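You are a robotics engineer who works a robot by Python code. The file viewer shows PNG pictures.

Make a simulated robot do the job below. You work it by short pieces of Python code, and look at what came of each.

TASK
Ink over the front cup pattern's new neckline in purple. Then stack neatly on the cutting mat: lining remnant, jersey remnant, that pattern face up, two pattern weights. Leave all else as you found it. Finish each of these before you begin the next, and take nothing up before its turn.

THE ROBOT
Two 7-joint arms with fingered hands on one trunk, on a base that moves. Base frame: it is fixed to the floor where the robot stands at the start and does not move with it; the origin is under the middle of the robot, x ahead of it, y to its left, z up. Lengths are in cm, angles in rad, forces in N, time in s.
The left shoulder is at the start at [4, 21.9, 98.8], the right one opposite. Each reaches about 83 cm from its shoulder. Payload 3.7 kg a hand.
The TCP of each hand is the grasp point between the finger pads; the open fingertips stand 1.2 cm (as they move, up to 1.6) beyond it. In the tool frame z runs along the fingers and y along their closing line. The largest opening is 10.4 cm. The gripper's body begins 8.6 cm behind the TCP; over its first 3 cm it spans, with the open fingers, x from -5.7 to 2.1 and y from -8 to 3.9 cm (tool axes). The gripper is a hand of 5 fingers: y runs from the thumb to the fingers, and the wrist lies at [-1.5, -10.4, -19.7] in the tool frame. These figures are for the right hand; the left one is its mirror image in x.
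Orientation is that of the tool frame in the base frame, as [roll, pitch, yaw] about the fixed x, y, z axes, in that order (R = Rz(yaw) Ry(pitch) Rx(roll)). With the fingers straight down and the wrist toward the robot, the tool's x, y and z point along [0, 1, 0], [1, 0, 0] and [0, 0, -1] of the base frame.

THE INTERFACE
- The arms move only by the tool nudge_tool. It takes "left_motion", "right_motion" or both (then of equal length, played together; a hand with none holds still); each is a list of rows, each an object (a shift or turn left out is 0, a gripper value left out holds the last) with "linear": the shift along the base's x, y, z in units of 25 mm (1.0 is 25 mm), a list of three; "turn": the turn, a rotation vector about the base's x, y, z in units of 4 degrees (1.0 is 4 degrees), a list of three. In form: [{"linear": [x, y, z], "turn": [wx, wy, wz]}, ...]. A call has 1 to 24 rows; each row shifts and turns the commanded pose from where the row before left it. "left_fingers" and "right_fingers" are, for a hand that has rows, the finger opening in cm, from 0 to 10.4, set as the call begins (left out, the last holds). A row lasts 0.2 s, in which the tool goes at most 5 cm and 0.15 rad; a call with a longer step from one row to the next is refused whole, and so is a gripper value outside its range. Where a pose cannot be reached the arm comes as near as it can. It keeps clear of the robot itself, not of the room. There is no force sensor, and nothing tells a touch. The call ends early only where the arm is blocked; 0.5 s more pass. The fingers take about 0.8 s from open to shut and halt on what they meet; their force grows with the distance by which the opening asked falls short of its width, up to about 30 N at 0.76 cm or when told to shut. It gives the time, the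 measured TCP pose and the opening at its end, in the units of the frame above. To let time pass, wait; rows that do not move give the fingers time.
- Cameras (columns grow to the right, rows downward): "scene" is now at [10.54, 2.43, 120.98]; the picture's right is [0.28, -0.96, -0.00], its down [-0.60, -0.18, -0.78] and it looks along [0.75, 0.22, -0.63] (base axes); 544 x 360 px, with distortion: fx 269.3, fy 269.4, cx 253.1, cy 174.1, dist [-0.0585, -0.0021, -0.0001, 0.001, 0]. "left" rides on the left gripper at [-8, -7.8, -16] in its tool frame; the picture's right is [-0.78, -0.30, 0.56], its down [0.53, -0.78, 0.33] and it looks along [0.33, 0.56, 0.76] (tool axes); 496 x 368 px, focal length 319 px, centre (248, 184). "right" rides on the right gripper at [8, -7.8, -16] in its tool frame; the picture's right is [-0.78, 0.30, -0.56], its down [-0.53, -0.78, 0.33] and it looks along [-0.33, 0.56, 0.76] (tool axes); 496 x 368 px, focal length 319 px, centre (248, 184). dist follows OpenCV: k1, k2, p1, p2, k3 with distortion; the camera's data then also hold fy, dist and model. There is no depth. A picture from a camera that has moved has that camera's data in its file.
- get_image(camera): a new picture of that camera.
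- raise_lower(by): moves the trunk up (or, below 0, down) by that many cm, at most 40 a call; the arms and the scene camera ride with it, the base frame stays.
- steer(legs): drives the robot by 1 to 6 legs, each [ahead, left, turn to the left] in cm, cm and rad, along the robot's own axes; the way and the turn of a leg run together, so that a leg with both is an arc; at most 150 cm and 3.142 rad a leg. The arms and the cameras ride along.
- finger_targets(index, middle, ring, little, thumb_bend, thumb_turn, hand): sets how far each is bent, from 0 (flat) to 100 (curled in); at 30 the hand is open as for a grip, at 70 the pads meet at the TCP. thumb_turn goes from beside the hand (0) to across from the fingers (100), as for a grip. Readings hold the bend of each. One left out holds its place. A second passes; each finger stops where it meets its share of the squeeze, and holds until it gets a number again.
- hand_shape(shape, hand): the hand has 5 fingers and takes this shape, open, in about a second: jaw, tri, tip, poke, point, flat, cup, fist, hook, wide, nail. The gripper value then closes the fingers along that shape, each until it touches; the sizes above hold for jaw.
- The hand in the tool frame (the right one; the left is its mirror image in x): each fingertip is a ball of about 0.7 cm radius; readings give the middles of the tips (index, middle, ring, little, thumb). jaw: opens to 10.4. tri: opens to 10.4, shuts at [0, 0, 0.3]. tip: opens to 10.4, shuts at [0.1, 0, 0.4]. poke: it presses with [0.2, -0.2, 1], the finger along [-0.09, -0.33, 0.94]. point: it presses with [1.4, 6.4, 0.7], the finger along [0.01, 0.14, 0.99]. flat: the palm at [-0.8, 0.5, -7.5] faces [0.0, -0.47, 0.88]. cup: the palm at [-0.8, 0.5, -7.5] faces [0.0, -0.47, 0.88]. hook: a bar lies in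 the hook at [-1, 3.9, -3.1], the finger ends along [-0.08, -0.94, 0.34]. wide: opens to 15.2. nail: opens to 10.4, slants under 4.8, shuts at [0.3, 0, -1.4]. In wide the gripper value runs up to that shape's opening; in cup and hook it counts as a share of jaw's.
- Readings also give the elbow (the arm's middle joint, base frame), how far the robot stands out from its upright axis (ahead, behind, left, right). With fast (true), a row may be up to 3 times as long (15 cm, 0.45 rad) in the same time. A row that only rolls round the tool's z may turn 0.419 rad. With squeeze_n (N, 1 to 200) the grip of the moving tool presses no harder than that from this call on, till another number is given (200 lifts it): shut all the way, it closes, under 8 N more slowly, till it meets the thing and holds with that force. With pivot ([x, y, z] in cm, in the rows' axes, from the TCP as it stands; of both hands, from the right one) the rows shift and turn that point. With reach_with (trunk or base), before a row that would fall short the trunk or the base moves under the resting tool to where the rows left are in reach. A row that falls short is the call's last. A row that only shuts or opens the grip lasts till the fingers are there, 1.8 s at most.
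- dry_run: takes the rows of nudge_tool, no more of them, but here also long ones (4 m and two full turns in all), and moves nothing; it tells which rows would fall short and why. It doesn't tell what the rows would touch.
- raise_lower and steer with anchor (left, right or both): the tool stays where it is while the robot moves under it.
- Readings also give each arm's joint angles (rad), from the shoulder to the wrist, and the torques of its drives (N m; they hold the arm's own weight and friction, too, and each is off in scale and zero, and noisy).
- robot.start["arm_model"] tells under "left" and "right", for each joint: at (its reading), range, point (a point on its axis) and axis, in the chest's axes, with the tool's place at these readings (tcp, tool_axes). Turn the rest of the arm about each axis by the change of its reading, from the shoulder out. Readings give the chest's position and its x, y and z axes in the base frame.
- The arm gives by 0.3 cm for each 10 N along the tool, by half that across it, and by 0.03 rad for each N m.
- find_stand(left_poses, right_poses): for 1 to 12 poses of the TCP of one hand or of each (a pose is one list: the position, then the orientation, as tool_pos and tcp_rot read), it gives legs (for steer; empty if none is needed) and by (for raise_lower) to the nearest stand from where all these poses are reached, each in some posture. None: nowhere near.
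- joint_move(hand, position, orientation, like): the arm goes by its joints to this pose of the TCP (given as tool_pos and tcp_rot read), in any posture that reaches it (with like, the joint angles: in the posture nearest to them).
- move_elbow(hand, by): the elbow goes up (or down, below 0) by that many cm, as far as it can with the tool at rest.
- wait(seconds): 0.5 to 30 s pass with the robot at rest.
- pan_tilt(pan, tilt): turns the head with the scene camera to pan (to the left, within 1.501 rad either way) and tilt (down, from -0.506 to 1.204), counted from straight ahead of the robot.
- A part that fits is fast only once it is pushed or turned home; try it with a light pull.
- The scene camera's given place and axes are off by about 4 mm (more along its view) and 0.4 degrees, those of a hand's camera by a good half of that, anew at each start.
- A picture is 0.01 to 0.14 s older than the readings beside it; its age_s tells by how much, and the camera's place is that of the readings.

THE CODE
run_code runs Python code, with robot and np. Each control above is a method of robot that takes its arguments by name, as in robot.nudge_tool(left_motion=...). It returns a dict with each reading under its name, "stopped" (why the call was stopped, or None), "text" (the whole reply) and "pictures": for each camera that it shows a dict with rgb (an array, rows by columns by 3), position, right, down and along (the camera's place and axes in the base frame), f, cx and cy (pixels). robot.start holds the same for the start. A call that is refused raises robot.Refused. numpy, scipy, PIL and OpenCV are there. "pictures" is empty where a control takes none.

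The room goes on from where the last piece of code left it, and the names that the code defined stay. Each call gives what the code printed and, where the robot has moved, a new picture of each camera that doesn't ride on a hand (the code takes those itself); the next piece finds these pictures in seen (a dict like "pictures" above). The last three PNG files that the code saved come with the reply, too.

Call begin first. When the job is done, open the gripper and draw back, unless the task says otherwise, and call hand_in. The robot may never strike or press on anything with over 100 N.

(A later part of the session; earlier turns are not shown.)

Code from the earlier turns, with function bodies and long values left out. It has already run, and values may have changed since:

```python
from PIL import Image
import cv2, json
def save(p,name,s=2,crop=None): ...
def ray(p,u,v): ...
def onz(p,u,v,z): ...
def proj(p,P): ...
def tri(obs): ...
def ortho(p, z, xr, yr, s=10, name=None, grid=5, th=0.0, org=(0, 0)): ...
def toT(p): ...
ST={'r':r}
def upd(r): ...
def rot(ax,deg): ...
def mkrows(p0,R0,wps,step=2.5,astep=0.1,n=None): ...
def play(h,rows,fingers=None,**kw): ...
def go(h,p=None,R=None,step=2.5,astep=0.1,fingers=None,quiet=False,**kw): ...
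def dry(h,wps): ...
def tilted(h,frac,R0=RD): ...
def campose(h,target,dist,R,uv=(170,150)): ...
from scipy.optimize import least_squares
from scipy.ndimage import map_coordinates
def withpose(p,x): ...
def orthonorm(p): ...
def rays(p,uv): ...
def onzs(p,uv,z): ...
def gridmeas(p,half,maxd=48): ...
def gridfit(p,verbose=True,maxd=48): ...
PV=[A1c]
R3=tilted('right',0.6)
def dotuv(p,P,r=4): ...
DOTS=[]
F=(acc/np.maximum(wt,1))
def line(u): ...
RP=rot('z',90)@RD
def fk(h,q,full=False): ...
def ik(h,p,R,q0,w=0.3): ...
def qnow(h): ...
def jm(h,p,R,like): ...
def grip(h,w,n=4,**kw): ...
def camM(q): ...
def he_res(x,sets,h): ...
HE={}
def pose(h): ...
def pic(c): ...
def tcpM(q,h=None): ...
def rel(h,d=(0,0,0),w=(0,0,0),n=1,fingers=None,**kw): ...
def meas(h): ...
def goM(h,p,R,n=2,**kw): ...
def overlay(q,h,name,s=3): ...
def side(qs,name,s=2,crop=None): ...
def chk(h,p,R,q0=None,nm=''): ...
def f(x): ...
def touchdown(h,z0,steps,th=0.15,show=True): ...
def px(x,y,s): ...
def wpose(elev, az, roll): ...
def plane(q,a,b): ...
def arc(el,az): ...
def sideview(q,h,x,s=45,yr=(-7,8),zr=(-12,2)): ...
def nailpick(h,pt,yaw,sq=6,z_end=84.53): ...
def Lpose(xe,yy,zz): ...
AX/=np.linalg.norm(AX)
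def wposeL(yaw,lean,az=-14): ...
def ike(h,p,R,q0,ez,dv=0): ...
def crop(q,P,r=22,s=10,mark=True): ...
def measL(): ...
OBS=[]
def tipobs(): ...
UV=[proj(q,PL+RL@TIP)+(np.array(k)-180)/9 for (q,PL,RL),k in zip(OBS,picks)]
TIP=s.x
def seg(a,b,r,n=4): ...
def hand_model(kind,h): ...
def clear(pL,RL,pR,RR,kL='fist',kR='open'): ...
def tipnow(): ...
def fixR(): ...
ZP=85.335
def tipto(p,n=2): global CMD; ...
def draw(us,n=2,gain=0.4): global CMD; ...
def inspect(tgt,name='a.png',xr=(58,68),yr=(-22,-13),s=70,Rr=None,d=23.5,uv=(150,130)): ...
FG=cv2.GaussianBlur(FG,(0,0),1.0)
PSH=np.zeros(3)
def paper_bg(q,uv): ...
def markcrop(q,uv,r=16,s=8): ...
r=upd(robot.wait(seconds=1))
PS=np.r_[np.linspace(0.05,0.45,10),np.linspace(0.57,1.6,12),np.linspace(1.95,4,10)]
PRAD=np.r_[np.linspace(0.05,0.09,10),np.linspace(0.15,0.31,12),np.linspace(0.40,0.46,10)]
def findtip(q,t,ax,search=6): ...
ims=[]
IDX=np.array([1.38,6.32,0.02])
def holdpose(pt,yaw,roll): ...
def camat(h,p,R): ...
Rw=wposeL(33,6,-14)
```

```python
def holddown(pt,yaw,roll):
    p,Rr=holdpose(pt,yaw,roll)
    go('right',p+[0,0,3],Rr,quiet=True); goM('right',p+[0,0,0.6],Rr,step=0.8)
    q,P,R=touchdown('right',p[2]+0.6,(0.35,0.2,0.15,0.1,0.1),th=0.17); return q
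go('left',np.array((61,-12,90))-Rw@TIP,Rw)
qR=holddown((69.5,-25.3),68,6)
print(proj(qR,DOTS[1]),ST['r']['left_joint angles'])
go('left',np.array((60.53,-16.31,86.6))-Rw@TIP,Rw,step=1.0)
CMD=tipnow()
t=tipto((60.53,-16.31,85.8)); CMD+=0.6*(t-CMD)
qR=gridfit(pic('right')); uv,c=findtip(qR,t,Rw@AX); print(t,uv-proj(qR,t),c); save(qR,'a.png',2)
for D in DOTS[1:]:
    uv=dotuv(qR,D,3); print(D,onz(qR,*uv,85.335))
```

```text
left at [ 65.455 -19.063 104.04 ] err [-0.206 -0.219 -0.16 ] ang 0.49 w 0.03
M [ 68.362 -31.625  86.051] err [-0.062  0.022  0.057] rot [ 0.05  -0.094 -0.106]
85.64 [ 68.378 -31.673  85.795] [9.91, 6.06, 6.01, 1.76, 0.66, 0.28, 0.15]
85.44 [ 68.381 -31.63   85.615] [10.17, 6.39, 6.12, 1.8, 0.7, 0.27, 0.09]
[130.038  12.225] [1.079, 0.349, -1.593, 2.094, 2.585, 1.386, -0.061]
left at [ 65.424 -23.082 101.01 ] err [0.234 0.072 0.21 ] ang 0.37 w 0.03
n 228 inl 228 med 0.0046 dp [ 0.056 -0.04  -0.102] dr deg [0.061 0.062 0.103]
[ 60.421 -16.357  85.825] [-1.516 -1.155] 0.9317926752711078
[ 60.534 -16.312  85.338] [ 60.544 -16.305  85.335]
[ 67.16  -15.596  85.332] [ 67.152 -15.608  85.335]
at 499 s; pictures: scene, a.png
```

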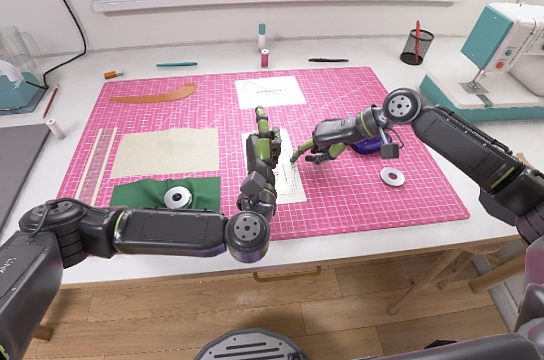

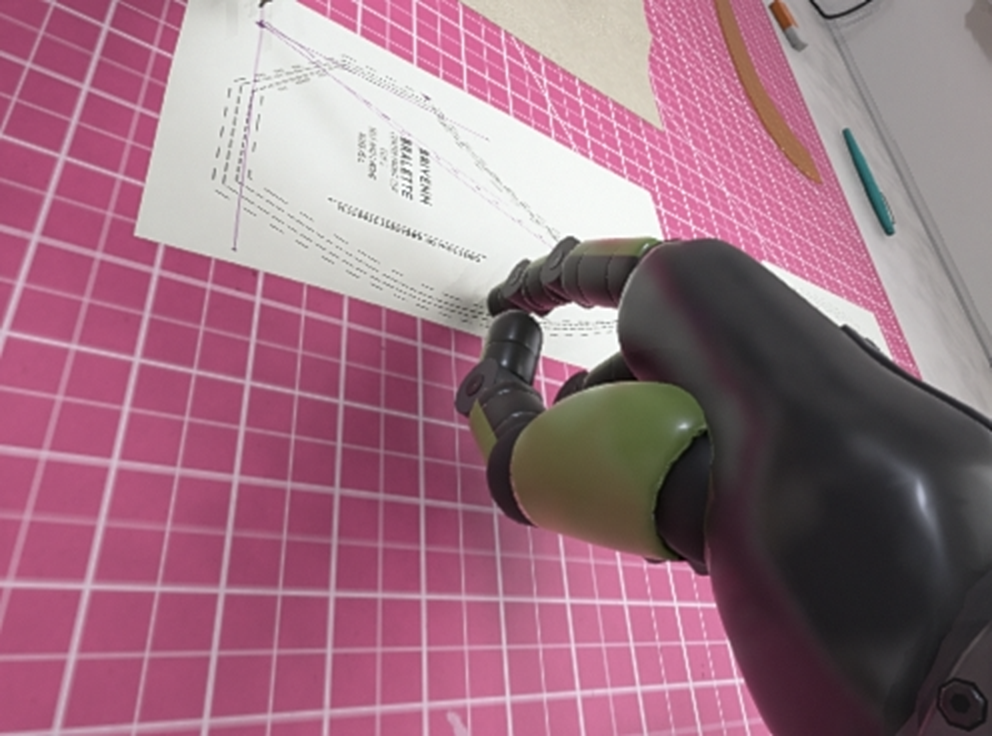

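```python
def press(h,zc,extra=0.22):
    q,P,R=meas(h)
    for i in range(4):
        if P[2]<zc+0.13: break
        rel(h,(0,0,-(P[2]-zc-0.05)),n=2); q,P,R=meas(h)
    z0=P[2]; rel(h,(0,0,-(extra+max(0,z0-zc))),n=2); q,P,R=meas(h); print('press: zc',round(zc,2),'before',round(z0,2),'after',round(P[2],2)); return q
def holddown(pt,yaw,roll):
    p,Rr=holdpose(pt,yaw,roll)
    go('right',p+[0,0,2],Rr,quiet=True); goM('right',p+[0,0,0.6],Rr,step=0.8)
    return press('right',p[2])
rel('right',(0,0,1.5),n=2)
qR=holddown((65.5,-25.3),68,6)
t=tipnow(); uv,c=findtip(qR,t,Rw@AX); print(t,uv,uv-proj(qR,t),c); save(qR,'a.png',2)
for D in DOTS[1:]:
    uv=dotuv(qR,D,3); print(D,onz(qR,*uv,85.335))
```

```text
M [ 64.518 -31.594  85.944] err [ 0.093  0.053 -0.051] rot [ 0.074 -0.003  0.442]
press: zc 85.39 before 85.48 after 85.25
[ 60.429 -16.336  85.775] [185.88   29.453] [-1.235 -2.631] 0.5708815584090072
[ 60.534 -16.312  85.338] [ 60.538 -16.292  85.335]
[ 67.16  -15.596  85.332] [ 67.146 -15.571  85.335]
at 503 s; pictures: scene, a.png
```

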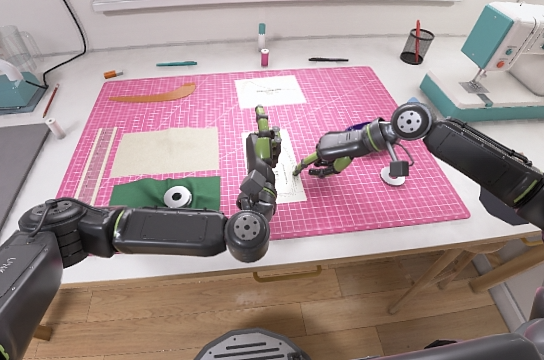

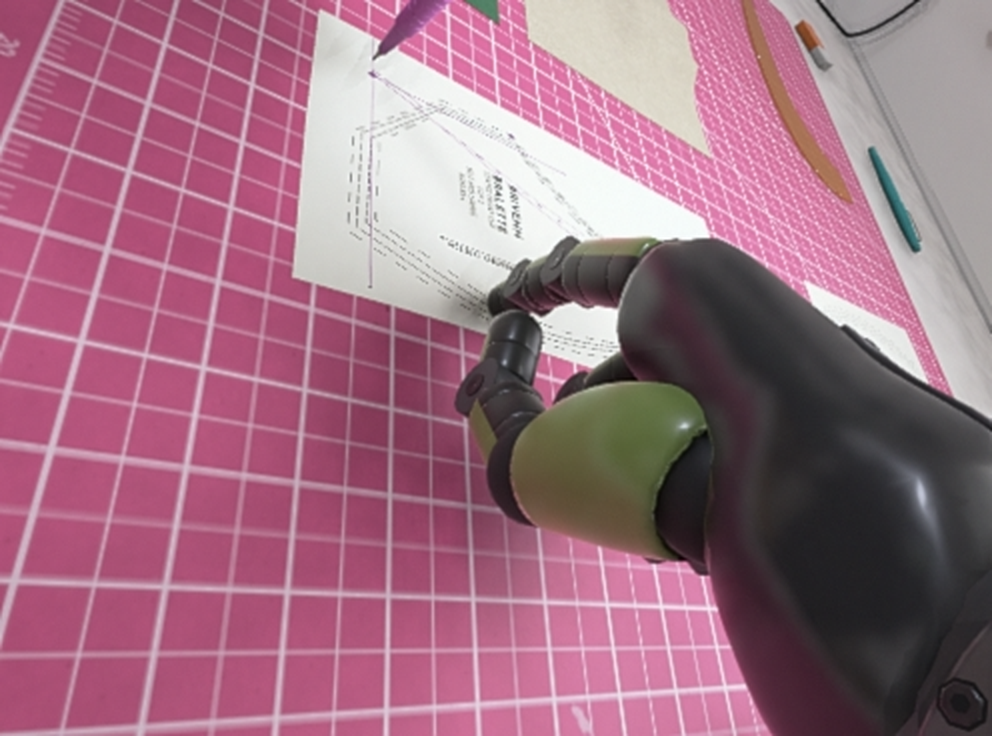

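```python
def seetip(guess):
    q=gridfit(pic('right'),False); uv,c=findtip(q,guess,Rw@AX); return q,uv,c
D0=onz(qR,*uv,0) if False else None
uv,c=findtip(qR,t,Rw@AX); dl=onz(qR,*uv,t[2]+0.08)-t; print('offset',dl)
CMD=t.copy(); goal=np.array([60.53,-16.33])
ims=[]
for z in (85.55,85.35,85.25,85.17):
    t=tipto((goal[0]-dl[0],goal[1]-dl[1],z),n=1); q,uv,c=seetip(t+dl); m=onz(q,*uv,max(ZP,t[2]+0.08))
    print(CMD,t,'nib',m,round(c,2),ST['r']['left_joint torques'][:5]); ims.append(markcrop(q,uv))
    if z>85.5: CMD+=0.6*(t-CMD); dl[:2]=0.5*dl[:2]+0.5*(m-t)[:2]
Image.fromarray(np.hstack(ims)).save('a.png')
```

```text
offset [-0.142  0.098  0.08 ]
[ 60.672 -16.428  85.55 ] [ 60.595 -16.448  85.493] nib [ 60.422 -16.46   85.573] 0.8 [12.85, -1.84, 5.64, 3.17, -1.11]
[ 60.688 -16.373  85.35 ] [ 60.592 -16.322  85.371] nib [ 60.419 -16.362  85.451] 1.07 [12.38, -1.73, 5.98, 2.9, -1.26]
[ 60.688 -16.373  85.25 ] [ 60.73  -16.346  85.243] nib [ 60.478 -16.296  85.335] 0.87 [12.44, -1.85, 5.33, 2.76, -0.86]
[ 60.688 -16.373  85.17 ] [ 60.745 -16.323  85.238] nib [ 60.468 -16.305  85.335] 0.84 [11.04, -0.86, 4.81, 2.59, -0.74]
at 505 s; pictures: scene, a.png
```

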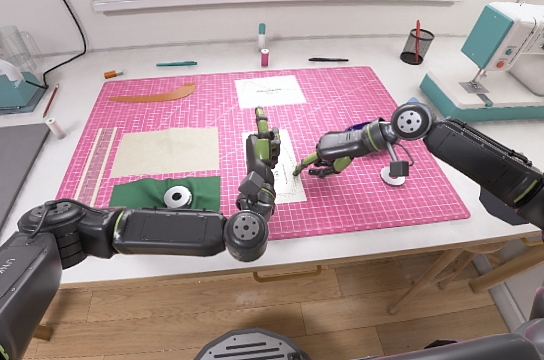

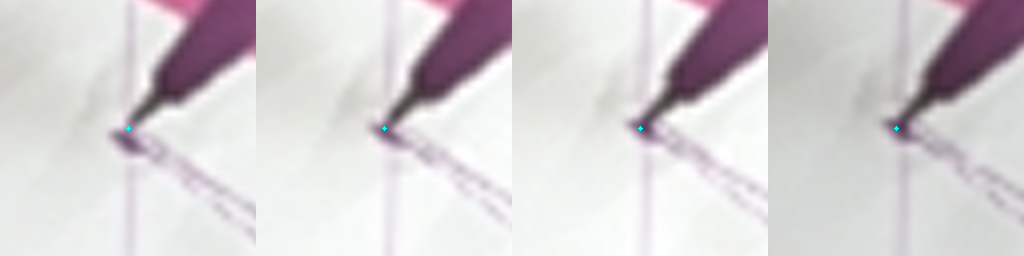

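```python
NIB=m.copy(); DL=NIB-t; TR=[]
def lineM(u): return line(u)
def stepdraw(u_end,du=0.3,gain=0.6,zc=85.15,ff=0.0,maxn=40):
    global CMD,NIB,DL
    ims=[]
    for i in range(maxn):
        if NIB[0]>u_end-0.06: break
        d=min(du,u_end-NIB[0]); e=NIB[1]-lineM(NIB[0])
        dv=lineM(NIB[0]+d)-lineM(NIB[0])-np.clip(gain*e,-.12,.12)+(ff if i==0 else 0)
        t=tipto((CMD[0]+d,CMD[1]+dv,zc),n=1)
        g=t+DL; g[2]=ZP; q,uv,c=seetip(g); NIB=onz(q,*uv,ZP); DL=NIB-t; e=NIB[1]-lineM(NIB[0]); TR.append(NIB.copy())
        print('u %.2f e %+.3f | dl %+.2f %+.2f z %.3f c %.1f'%(NIB[0],e,DL[0],DL[1],t[2],c),ST['r']['left_joint torques'][0],ST['r']['left_joint torques'][2])
        ims.append(markcrop(q,uv,12,6))
        if abs(e)>0.2 or c>3: print('halt'); break
    while len(ims)%8: ims.append(ims[0]*0)
    Image.fromarray(np.vstack([np.hstack(ims[i:i+8]) for i in range(0,len(ims),8)])).save('a.png'); return q
q=stepdraw(63.5,ff=-0.08)
ortho(q,ZP,(58,68),(-22,-13),70,'b.png',grid=1);
```

```text
u 60.50 e -0.007 | dl -0.48 +0.12 z 85.189 c 0.9 11.94 5.71
u 60.59 e +0.012 | dl -0.69 +0.13 z 85.120 c 1.0 13.05 5.71
u 60.94 e +0.066 | dl -0.70 +0.24 z 85.088 c 1.7 12.65 5.42
u 61.17 e +0.106 | dl -0.73 +0.33 z 85.083 c 1.9 13.14 5.53
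u 61.56 e +0.107 | dl -0.62 +0.39 z 85.106 c 2.0 12.43 5.39
u 61.94 e +0.055 | dl -0.63 +0.41 z 85.092 c 1.8 13.16 5.93
u 62.26 e +0.119 | dl -0.61 +0.45 z 85.087 c 2.1 13.67 6.2
u 62.58 e +0.020 | dl -0.57 +0.48 z 85.110 c 1.7 13.13 6.03
u 62.85 e +0.028 | dl -0.63 +0.51 z 85.077 c 1.7 13.51 6.26
u 63.18 e +0.031 | dl -0.58 +0.52 z 85.091 c 1.8 13.17 5.91
u 63.60 e +0.073 | dl -0.56 +0.52 z 85.087 c 1.6 13.58 5.64
at 511 s; pictures: scene, a.png, b.png
```

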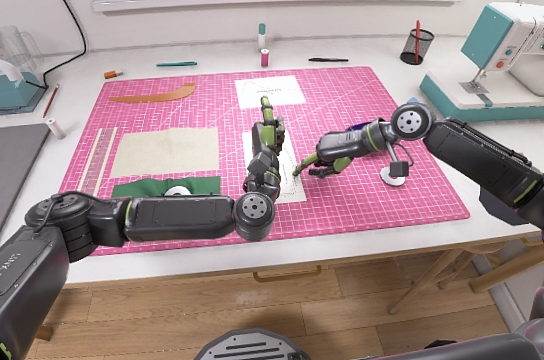

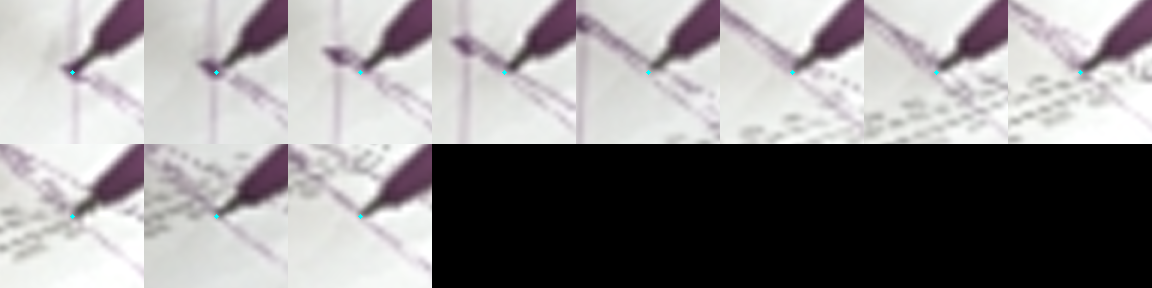

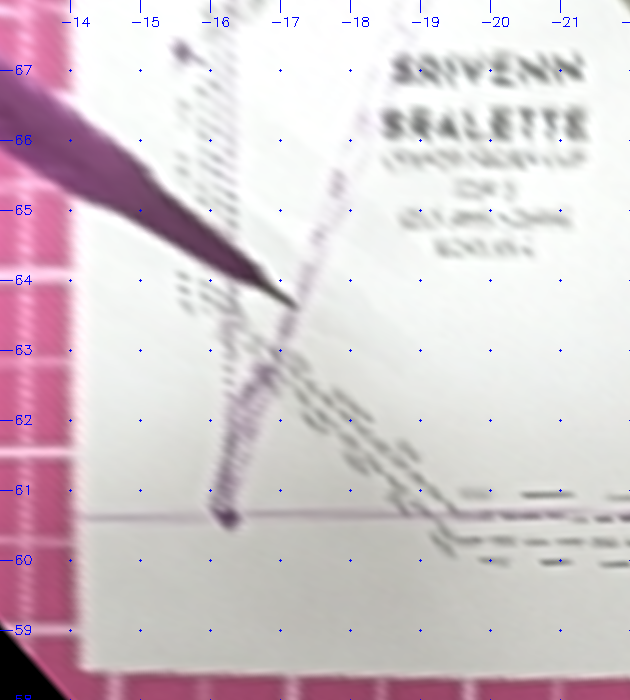

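```python
PC=np.array([70,-20.])
def toPaper(P,sh=None):
    sh=PSH if sh is None else sh; d=P[...,:2]-PC-sh[:2]; c,s_=np.cos(-sh[2]),np.sin(-sh[2])
    return np.stack([c*d[...,0]-s_*d[...,1],s_*d[...,0]+c*d[...,1]],-1)+PC
def fromPaper(Q,sh=None):
    sh=PSH if sh is None else sh; d=np.asarray(Q)[...,:2]-PC; c,s_=np.cos(sh[2]),np.sin(sh[2])
    return np.stack([c*d[...,0]-s_*d[...,1],s_*d[...,0]+c*d[...,1]],-1)+PC+sh[:2]
def flat(G,k):
    G=G.astype(np.float32); bg=cv2.morphologyEx(cv2.GaussianBlur(G,(0,0),0.7),cv2.MORPH_CLOSE,np.ones((k,k))); return G/np.maximum(cv2.GaussianBlur(bg,(0,0),k/4),1),bg
FN,_=flat(F[...,1],31); FNb=cv2.GaussianBlur(FN,(0,0),1.8)
def paper_bg(q,uv):
    P=onzs(q,uv,ZP); Q=toPaper(P); return map_coordinates(FG,[(83-Q[:,0])*50,(-13-Q[:,1])*50],order=1,mode='nearest'),Q
def register(q,sh0=None,z=None):
    sh0=PSH if sh0 is None else sh0
    N,bg=flat(q['rgb'][...,1],7); N=cv2.GaussianBlur(N,(0,0),0.7)
    ys,xs=np.mgrid[2:366,2:494]; uv=np.stack([xs.ravel(),ys.ravel()],1); P=onzs(q,uv,ZP if z is None else z); Q=toPaper(P,sh0)
    ok=(Q[:,0]>58.9)&(Q[:,0]<81)&(Q[:,1]<-14.6)&(Q[:,1]>-25.9)&(np.abs(Q[:,1]-line(np.clip(Q[:,0],60.5,79)))>0.7)&~((Q[:,0]>65)&(Q[:,0]<73)&(Q[:,1]<-23.4))
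    br=cv2.erode((bg>0.72*np.percentile(bg[uv[ok,1],uv[ok,0]],80)).astype(np.uint8),np.ones((7,7)))
    ok&=br[uv[:,1],uv[:,0]]>0; P=P[ok]; I=N[uv[ok,1],uv[ok,0]]
    def res(x):
        Q=toPaper(P,x[:3]); return I-x[4]-x[3]*(map_coordinates(FNb,[(83-Q[:,0])*50,(-13-Q[:,1])*50],order=1)-1)
    s=least_squares(res,np.r_[sh0,0.8,1],loss='soft_l1',f_scale=0.05,diff_step=None,x_scale=[.1,.1,.01,1,.1]); return s.x[:3],s.x[3],len(I)
def paperview(q,ur=(58,82),vr=(-23,-14),s=50,sh=None):
    us=np.arange(ur[1],ur[0],-1/s); vs=np.arange(vr[1],vr[0],-1/s); U_,V_=np.meshgrid(us,vs,indexing='ij'); Q=np.stack([U_,V_],-1)
    P=np.concatenate([fromPaper(Q,sh),np.full(U_.shape+(1,),ZP)],-1); uv=proj(q,P).astype(np.float32)
    im=cv2.remap(q['rgb'],uv[...,0],uv[...,1],cv2.INTER_CUBIC); N,_=flat(im[...,1],31)
    ref=map_coordinates(FNb,[(83-U_)*50,(-13-V_)*50],order=1); d=np.clip(255+(cv2.GaussianBlur(N,(0,0),1)-ref)*900,0,255).astype(np.uint8); d=np.dstack([d]*3)
    for u in np.arange(np.ceil(max(ur[0],60.5)*2)/2,min(ur[1],79.1),0.5): cv2.circle(d,(int(round((vr[1]-line(u))*s)),int(round((ur[1]-u)*s))),1,(255,0,0),-1)
    for u in range(int(ur[0])+1,int(ur[1])): cv2.putText(d,str(u),(2,int((ur[1]-u)*s)+4),0,0.4,(0,0,255),1)
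    return np.hstack([im,d])
for qq in (PV[2],qR,q): print(register(qq,np.zeros(3)))
PSH=register(q,np.zeros(3))[0]
Image.fromarray(paperview(q,(58.5,67),(-21,-14.3),90)).save('a.png')
```

```text
(array([-0.001,  0.005, -0.   ]), np.float64(0.7723660950211254), 30144)
(array([-0.002,  0.004,  0.001]), np.float64(0.5790747744955876), 11674)
(array([ 0.043, -0.016, -0.006]), np.float64(0.6142662550971145), 11523)
at 511 s; pictures: a.png
```

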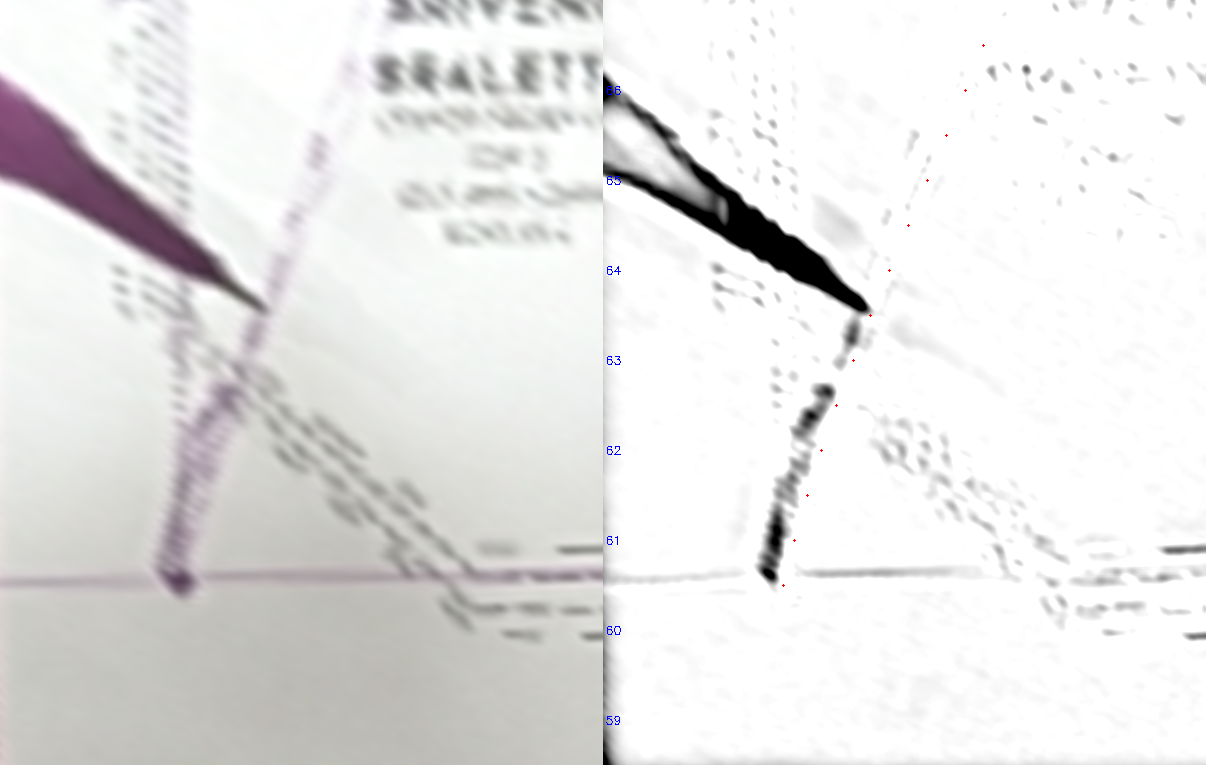

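```python
INT=0.0; BV=0.05
def stepdraw(u_end,du=0.35,gain=0.7,zc=85.13,ff=0.0,maxn=40):
    global CMD,NIB,DL,PSH,INT
    ims=[]
    for i in range(maxn):
        N=toPaper(NIB)
        if N[0]>u_end-0.06: break
        d=min(du,u_end-N[0]); e=N[1]+BV-line(N[0]); INT=np.clip(INT+0.15*e,-.04,.04)
        step=fromPaper([N[0]+d,line(N[0]+d)])-fromPaper([N[0],line(N[0])]); step[1]+=-np.clip(gain*e,-.12,.12)-INT+(ff if i==0 else 0)
        t=tipto((CMD[0]+step[0],CMD[1]+step[1],zc),n=1)
        q=gridfit(pic('right'),False); PSH=register(q)[0]
        g=t+DL; g[2]=ZP; uv,c=findtip(q,g,Rw@AX,search=4); NIB=onz(q,*uv,ZP); DL=NIB-t; N=toPaper(NIB); e=N[1]+BV-line(N[0]); TR.append(N.copy())
        print('u %.2f e %+.3f | dl %+.2f %+.2f z %.3f c %.1f'%(N[0],e,DL[0],DL[1],t[2],c),PSH,ST['r']['left_joint torques'][0],ST['r']['left_joint torques'][2])
        ims.append(markcrop(q,uv,12,6))
        if abs(e)>0.2 or c>4: print('halt'); break
    while len(ims)%8: ims.append(ims[0]*0)
    Image.fromarray(np.vstack([np.hstack(ims[i:i+8]) for i in range(0,len(ims),8)])).save('a.png'); return q
q=stepdraw(67.5)
Image.fromarray(paperview(q,(59.5,70),(-22,-14.3),80)).save('b.png')
```

```text
u 63.79 e -0.055 | dl -0.54 +0.49 z 85.083 c 1.1 [ 0.046 -0.052 -0.009] 13.74 6.18
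u 64.16 e +0.019 | dl -0.56 +0.55 z 85.083 c 1.0 [ 0.081 -0.042 -0.005] 13.28 5.99
u 64.26 e +0.052 | dl -0.72 +0.61 z 85.025 c 1.1 [ 0.06  -0.061 -0.008] 14.15 5.95
u 64.94 e +0.112 | dl -0.51 +0.60 z 85.074 c 1.2 [ 0.061 -0.064 -0.01 ] 13.45 5.29
u 65.14 e +0.042 | dl -0.60 +0.69 z 85.058 c 1.2 [ 0.062 -0.07  -0.01 ] 13.33 6.25
u 65.73 e -0.111 | dl -0.43 +0.58 z 85.113 c 1.2 [ 0.066 -0.069 -0.009] 13.96 6.04
u 66.05 e -0.058 | dl -0.50 +0.61 z 85.090 c 1.3 [ 0.066 -0.072 -0.011] 14.74 6.3
u 66.39 e +0.018 | dl -0.49 +0.64 z 85.076 c 1.4 [ 0.065 -0.071 -0.011] 13.99 6.42
u 66.73 e +0.010 | dl -0.53 +0.66 z 85.062 c 1.6 [ 0.068 -0.079 -0.012] 14.51 6.12
u 67.05 e +0.005 | dl -0.50 +0.67 z 85.066 c 1.5 [ 0.07  -0.079 -0.012] 14.19 6.47
u 67.42 e +0.017 | dl -0.54 +0.71 z 85.048 c 1.2 [ 0.072 -0.082 -0.013] 14.25 6.45
u 67.44 e -0.002 | dl -0.56 +0.66 z 85.045 c 1.4 [ 0.071 -0.082 -0.013] 14.66 6.47
at 518 s; pictures: scene, a.png, b.png
```

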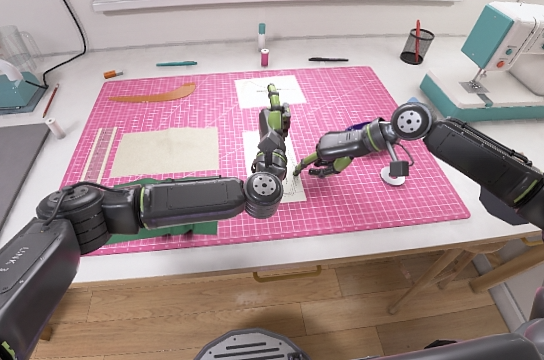

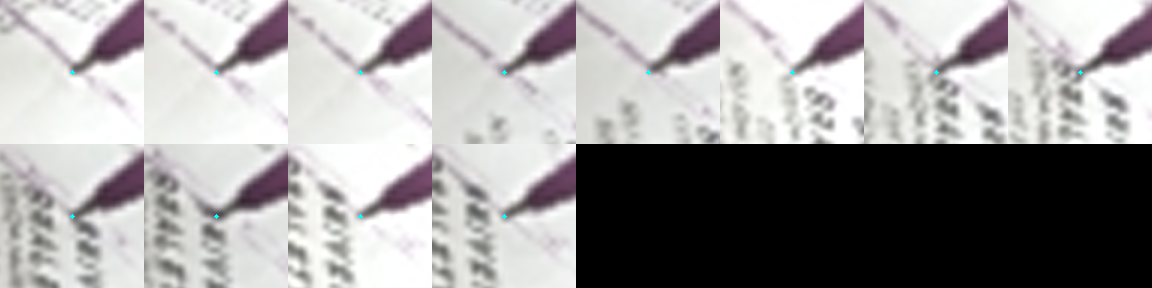

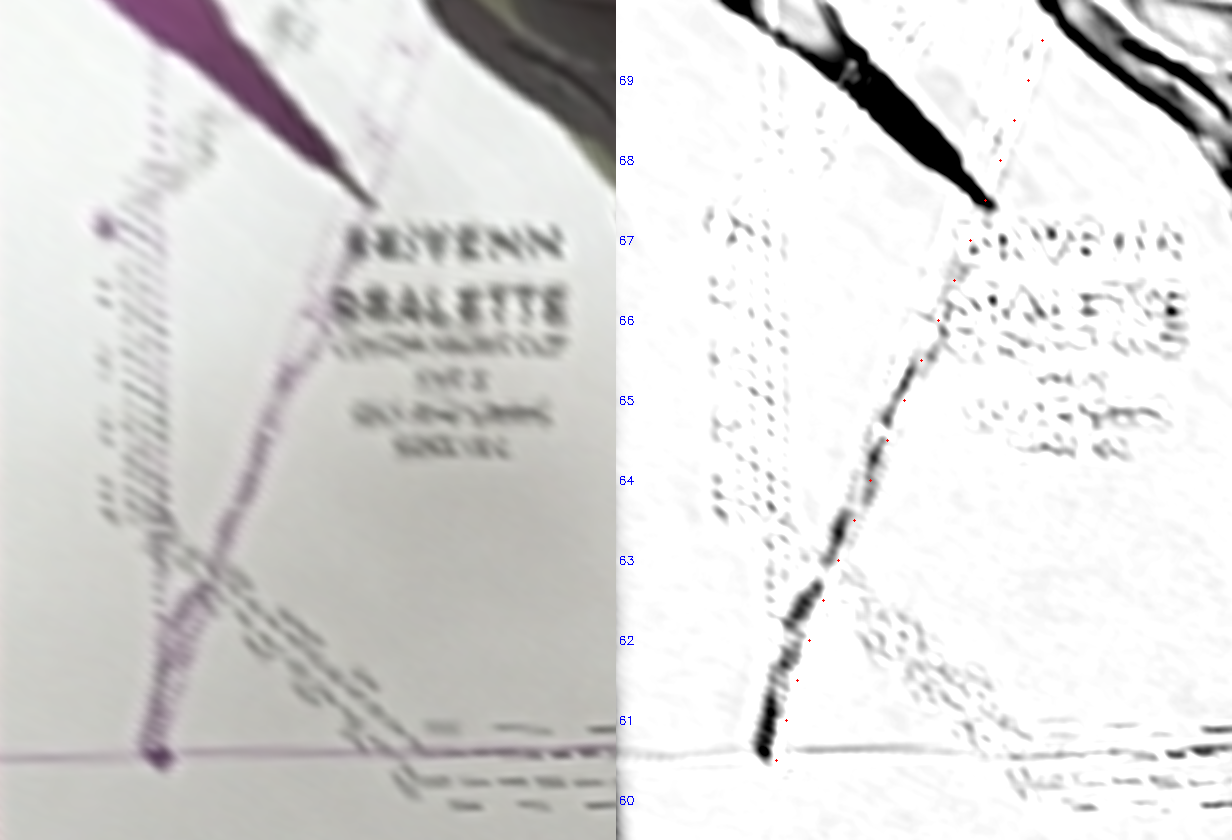

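```python
rel('right',(0,0,2),n=2)
p,Rr=holdpose((70,-24),70,-12); p[2]+=1.0; print(clear(*pose('left'),p,Rr),camat('right',p,Rr)['position'])
go('right',p,Rr); upd(robot.wait(seconds=0.5)); q=gridfit(pic('right')); PSH=register(q)[0]; print(PSH)
Image.fromarray(paperview(q,(59.5,70),(-22,-14.3),80)).save('b.png'); save(q,'a.png',2)
```

```text
0.737066368674248 [ 60.455 -31.69  105.546]
right at [ 69.169 -30.221  88.42 ] err [-0.015  0.056  0.051] ang 0.2 w 9.62
n 192 inl 192 med 0.0038 dp [ 0.013 -0.14   0.077] dr deg [ 0.027 -0.057 -0.038]
[ 0.08  -0.09  -0.015]
at 521 s; pictures: scene, b.png, a.png
```

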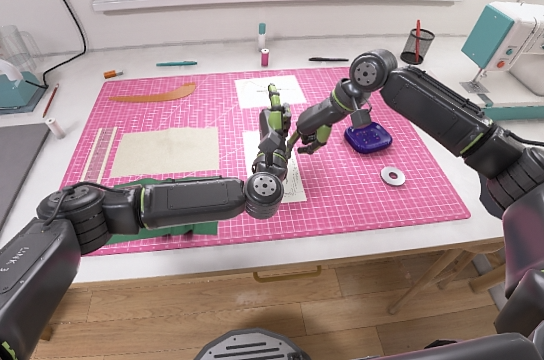

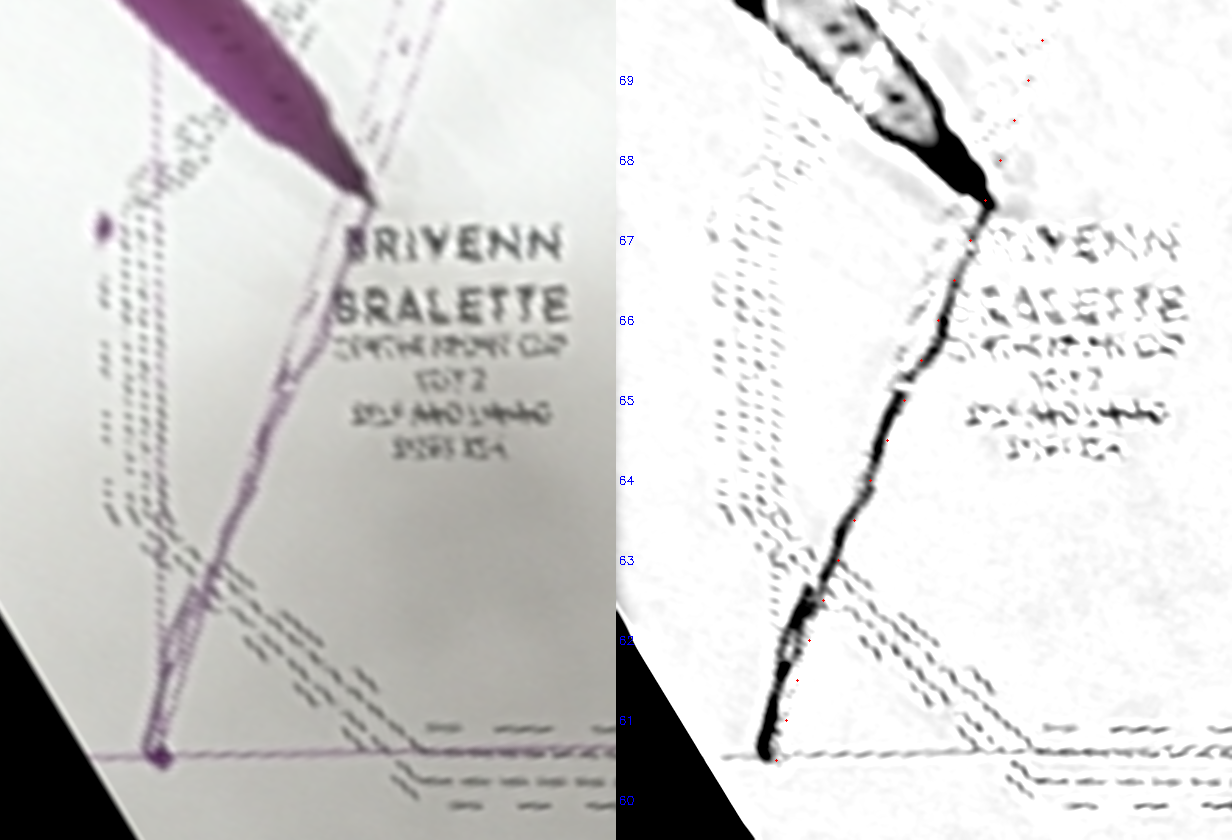

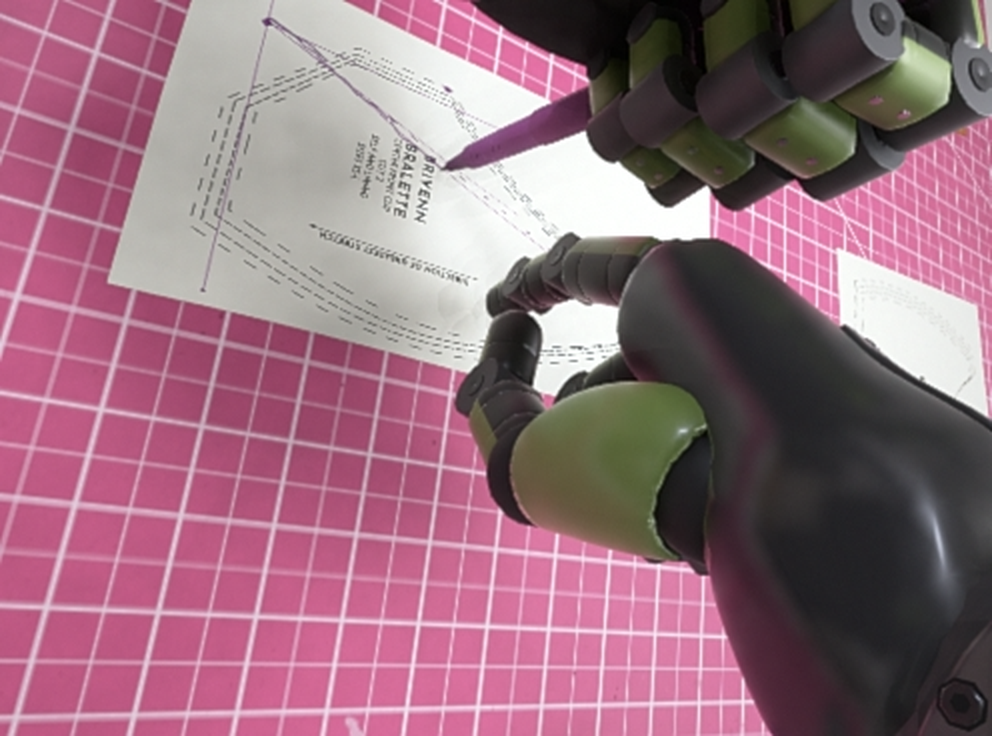

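```python
p,Rr=holdpose((73,-25.4),65,6); print([round(clear(np.array([u,line(u),ZP])-DL*[1,1,0]-Rw@TIP,Rw,p,Rr),1) for u in (68,70,72,74)])
go('right',p+[-2,-1,2],Rr)
qR=holddown((73,-25.4),65,6); PSH=register(qR)[0]
t=tipnow(); uv,c=findtip(qR,NIB,Rw@AX,4); print(NIB,onz(qR,*uv,ZP),PSH); NIB=onz(qR,*uv,ZP); DL=NIB-t
BV=0.03
q=stepdraw(74,gain=0.5,zc=85.12)
Image.fromarray(paperview(q,(65,77),(-23,-15.3),70)).save('b.png')
```

```text
[np.float64(3.3), np.float64(3.6), np.float64(3.3), np.float64(3.6)]
right at [ 69.76  -32.787  87.48 ] err [ 0.166 -0.106  0.086] ang 0.2 w 9.62
M [ 71.62  -31.639  86.012] err [0.026 0.043 0.018] rot [-0.333  0.099 -0.119]
press: zc 85.39 before 85.44 after 85.26
[ 67.529 -18.994  85.335] [ 67.511 -19.133  85.335] [ 0.088 -0.098 -0.015]
u 67.67 e -0.090 | dl -0.58 +0.57 z 85.046 c 1.5 [ 0.111 -0.066 -0.004] 15.08 6.83
u 67.93 e -0.006 | dl -0.66 +0.56 z 85.025 c 1.4 [ 0.11  -0.066 -0.005] 14.6 6.15
u 68.27 e +0.109 | dl -0.62 +0.67 z 85.024 c 1.5 [ 0.111 -0.067 -0.004] 14.82 6.15
u 68.81 e +0.086 | dl -0.54 +0.61 z 85.030 c 1.6 [ 0.116 -0.069 -0.006] 14.34 5.88
u 69.01 e -0.039 | dl -0.58 +0.65 z 85.003 c 1.5 [ 0.115 -0.078 -0.009] 15.1 6.78
u 69.55 e +0.057 | dl -0.48 +0.61 z 85.061 c 1.5 [ 0.121 -0.074 -0.008] 15.47 6.89
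u 69.85 e -0.009 | dl -0.49 +0.67 z 85.054 c 1.4 [ 0.122 -0.075 -0.008] 15.1 6.15
u 70.13 e +0.041 | dl -0.59 +0.70 z 85.017 c 1.4 [ 0.121 -0.074 -0.009] 15.73 6.13
u 70.45 e +0.031 | dl -0.60 +0.74 z 85.003 c 1.3 [ 0.127 -0.076 -0.008] 15.37 6.19
u 70.83 e -0.007 | dl -0.61 +0.77 z 84.991 c 1.4 [ 0.127 -0.076 -0.01 ] 15.72 6.46
u 71.36 e -0.019 | dl -0.44 +0.68 z 85.057 c 1.3 [ 0.133 -0.076 -0.01 ] 14.91 6.98
u 71.63 e -0.035 | dl -0.48 +0.71 z 85.031 c 1.2 [ 0.131 -0.075 -0.011] 15.53 6.63
u 71.92 e -0.049 | dl -0.49 +0.73 z 85.035 c 1.2 [ 0.133 -0.073 -0.011] 15.84 6.71
u 72.19 e -0.025 | dl -0.51 +0.71 z 85.033 c 1.2 [ 0.133 -0.066 -0.011] 16.15 6.41
u 72.62 e -0.029 | dl -0.50 +0.72 z 85.036 c 1.3 [ 0.135 -0.066 -0.011] 15.41 6.18
u 72.90 e +0.006 | dl -0.54 +0.78 z 85.013 c 1.2 [ 0.137 -0.064 -0.012] 16.28 6.8
u 73.28 e +0.081 | dl -0.55 +0.76 z 85.014 c 1.2 [ 0.142 -0.061 -0.013] 16.03 5.89
u 73.79 e -0.086 | dl -0.38 +0.71 z 85.056 c 1.2 [ 0.144 -0.063 -0.012] 16.16 5.71
u 73.92 e -0.083 | dl -0.43 +0.70 z 85.051 c 1.2 [ 0.146 -0.061 -0.014] 16.63 6.12
u 74.02 e -0.046 | dl -0.45 +0.70 z 85.016 c 1.2 [ 0.145 -0.061 -0.013] 16.41 5.97
at 536 s; pictures: scene, a.png, b.png
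```

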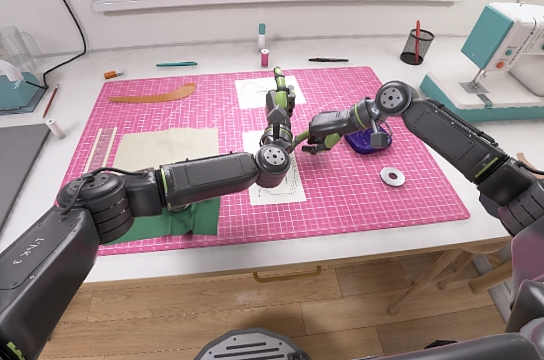

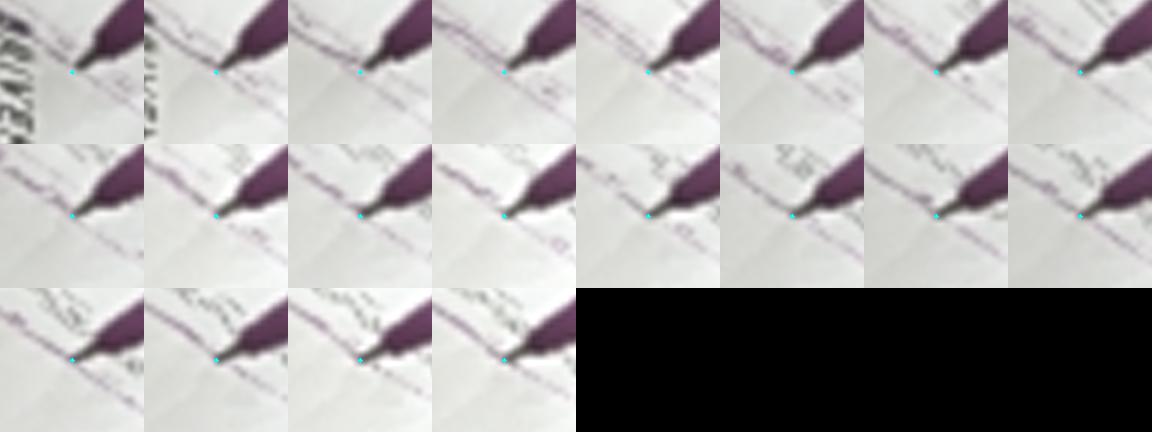

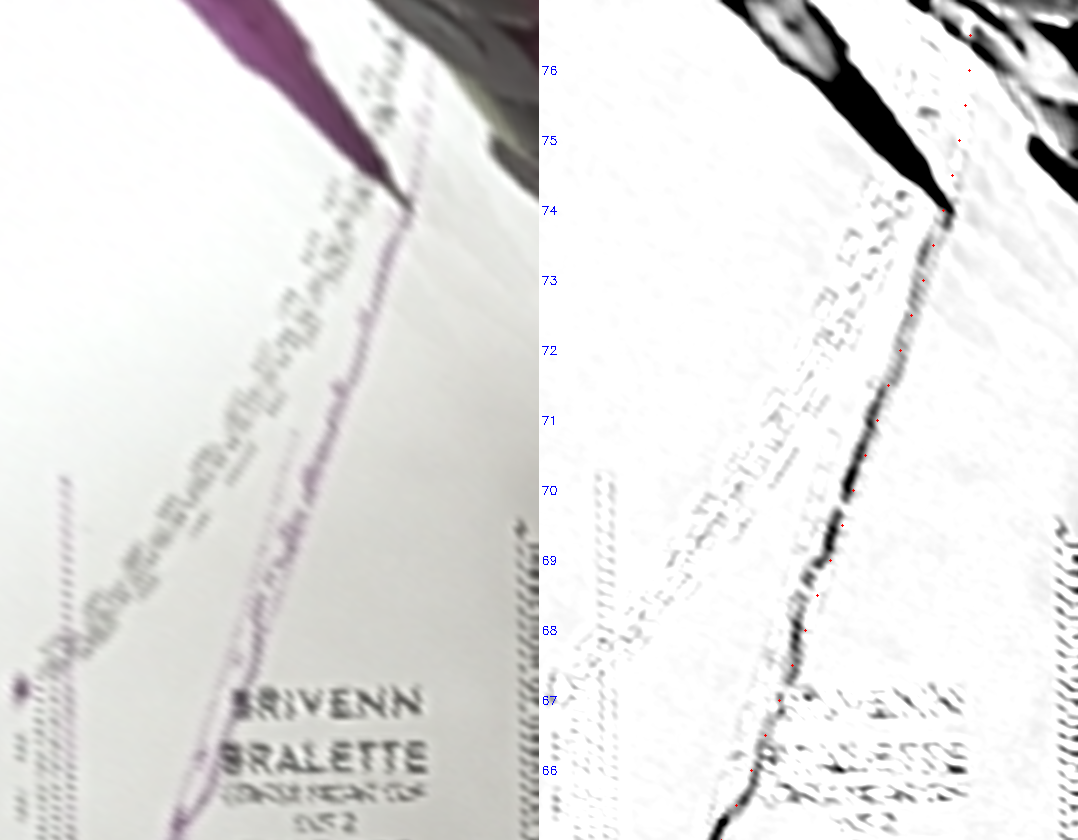

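```python
p,Rr=holdpose((78.6,-25.2),58,7); print([round(clear(np.array([u,line(u),ZP])-DL*[1,1,0]-Rw@TIP,Rw,p,Rr),1) for u in (74,76,78,79)])
rel('right',(0,-0.3,1.5),n=2)
qR=holddown((78.6,-25.2),58,7); PSH=register(qR)[0]
t=tipnow(); uv,c=findtip(qR,NIB,Rw@AX,4); print(NIB,onz(qR,*uv,ZP),PSH); NIB=onz(qR,*uv,ZP); DL=NIB-t
BV=0.07
q=stepdraw(79.03,du=0.28,gain=0.55,zc=85.12)
Image.fromarray(paperview(q,(70,81.5),(-24,-16.3),70)).save('b.png')
```

```text
[np.float64(2.5), np.float64(2.1), np.float64(3.0), np.float64(3.5)]
M [ 76.503 -31.225  85.856] err [ 0.058  0.028 -0.028] rot [ 0.055 -0.097  0.141]
press: zc 85.28 before 85.26 after 85.15
[ 74.144 -21.27   85.335] [ 74.137 -21.321  85.335] [ 0.152 -0.09  -0.007]
u 74.10 e -0.018 | dl -0.51 +0.65 z 85.030 c 1.6 [ 0.156 -0.121  0.   ] 16.31 5.73
u 74.55 e +0.074 | dl -0.42 +0.66 z 85.042 c 1.5 [ 0.147 -0.15   0.005] 15.88 5.85
u 74.71 e +0.143 | dl -0.54 +0.69 z 85.014 c 1.6 [ 0.154 -0.139  0.003] 16.17 6.0
u 75.20 e +0.029 | dl -0.39 +0.66 z 85.055 c 1.4 [ 0.155 -0.137  0.003] 16.11 6.08
u 75.37 e -0.016 | dl -0.45 +0.71 z 85.028 c 1.5 [ 0.159 -0.128  0.002] 17.06 6.02
u 75.78 e -0.102 | dl -0.35 +0.63 z 85.057 c 1.3 [ 0.153 -0.13   0.002] 16.64 6.06
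u 75.87 e -0.050 | dl -0.49 +0.55 z 85.013 c 1.4 [ 0.16  -0.126  0.002] 16.59 5.96
u 76.08 e +0.047 | dl -0.49 +0.57 z 85.027 c 1.4 [ 0.163 -0.121  0.   ] 16.17 5.82
u 76.50 e +0.065 | dl -0.38 +0.58 z 85.064 c 1.3 [ 0.166 -0.117  0.001] 17.15 6.05
u 76.63 e +0.101 | dl -0.54 +0.63 z 85.004 c 1.3 [ 0.169 -0.105 -0.002] 16.94 5.74
u 77.12 e -0.067 | dl -0.41 +0.61 z 85.041 c 1.3 [ 0.171 -0.104 -0.002] 17.05 6.24
u 77.28 e -0.063 | dl -0.45 +0.56 z 85.020 c 1.3 [ 0.17  -0.108 -0.   ] 17.14 5.96
u 77.50 e -0.032 | dl -0.52 +0.54 z 85.005 c 1.3 [ 0.172 -0.107 -0.002] 17.25 5.72
u 77.97 e -0.017 | dl -0.39 +0.55 z 85.045 c 1.4 [ 0.177 -0.094 -0.003] 16.87 5.62
u 78.15 e -0.021 | dl -0.39 +0.56 z 85.046 c 1.4 [ 0.18  -0.087 -0.003] 16.83 6.03
u 78.43 e +0.029 | dl -0.46 +0.59 z 84.996 c 1.2 [ 0.185 -0.088 -0.003] 17.93 5.71
u 78.83 e -0.016 | dl -0.37 +0.54 z 85.027 c 1.2 [ 0.185 -0.084 -0.004] 16.67 5.46
u 78.97 e -0.036 | dl -0.44 +0.53 z 85.022 c 1.0 [ 0.185 -0.083 -0.004] 17.66 5.52
at 551 s; pictures: scene, a.png, b.png
```

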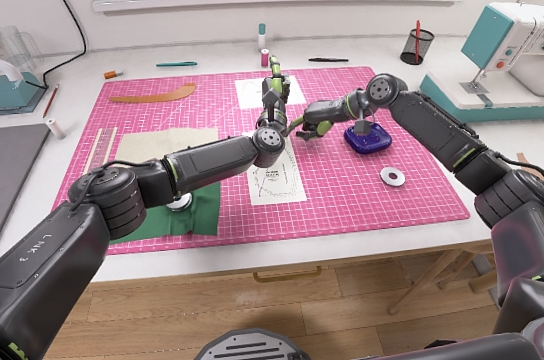

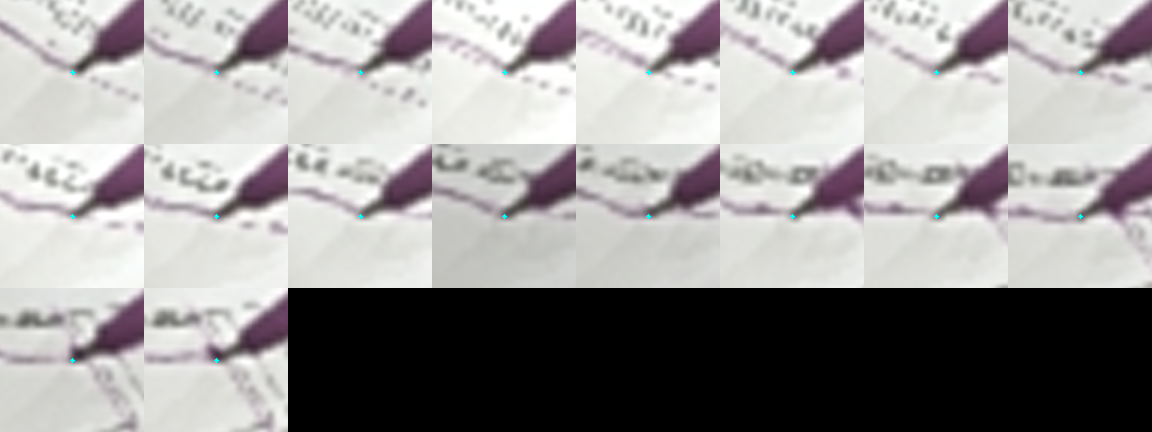

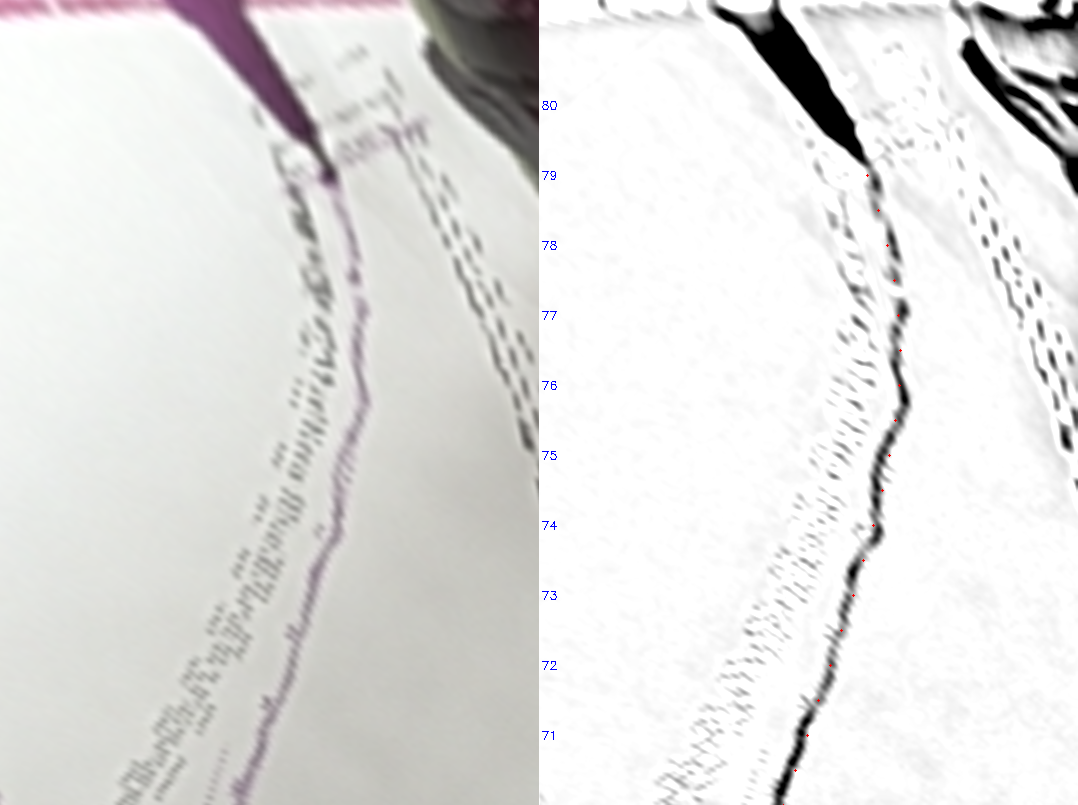

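```python
rel('left',(-0.15,0.17,0.08),n=1); rel('left',(-0.15,0.15,0.8),n=1); rel('left',(0,0,3),n=2)
q=gridfit(pic('right'),False); t=tipnow(); 
rel('right',(0,-1,3),n=3)
go('left',np.array((70,8,93))-Rw@TIP,Rw)
INS=[]
for tgt,Rr in [((76,-21,85.3),R3),((70,-19.5,85.3),R3),((64,-17.5,85.3),R3)]:
    q,im=inspect(tgt,None,Rr=Rr,uv=(150,140),d=23); sh=register(q)[0]; print(sh); INS.append((q,sh))
PSH=INS[1][1]
Image.fromarray(np.hstack([paperview(q,(59,81),(-22.5,-15),40,sh) for q,sh in INS])).save('a.png')
```

```text
left at [ 74.752   1.392 107.34 ] err [0.092 0.237 0.14 ] ang 0.1 w 0.03
right at [ 72.452 -29.396  89.05 ] err [ 0.006 -0.105  0.001] ang 0.09 w 0.01
n 296 inl 296 med 0.0024 dp [-0.018  0.013  0.051] dr deg [-0.09  -0.076  0.061]
[ 0.153 -0.209 -0.02 ]
right at [ 66.414 -27.844  89.23 ] err [-0.033 -0.054  0.181] ang 0.18 w 0.01
n 277 inl 277 med 0.0022 dp [ 0.039  0.048 -0.033] dr deg [-0.084 -0.066  0.061]
[ 0.147 -0.202 -0.02 ]
right at [ 60.548 -26.063  88.69 ] err [ 0.102 -0.272 -0.359] ang 0.42 w 0.01
n 261 inl 261 med 0.0029 dp [ 0.03  -0.064 -0.028] dr deg [ 0.026  0.007 -0.056]
[ 0.145 -0.2   -0.02 ]
at 564 s; pictures: scene, a.png
```

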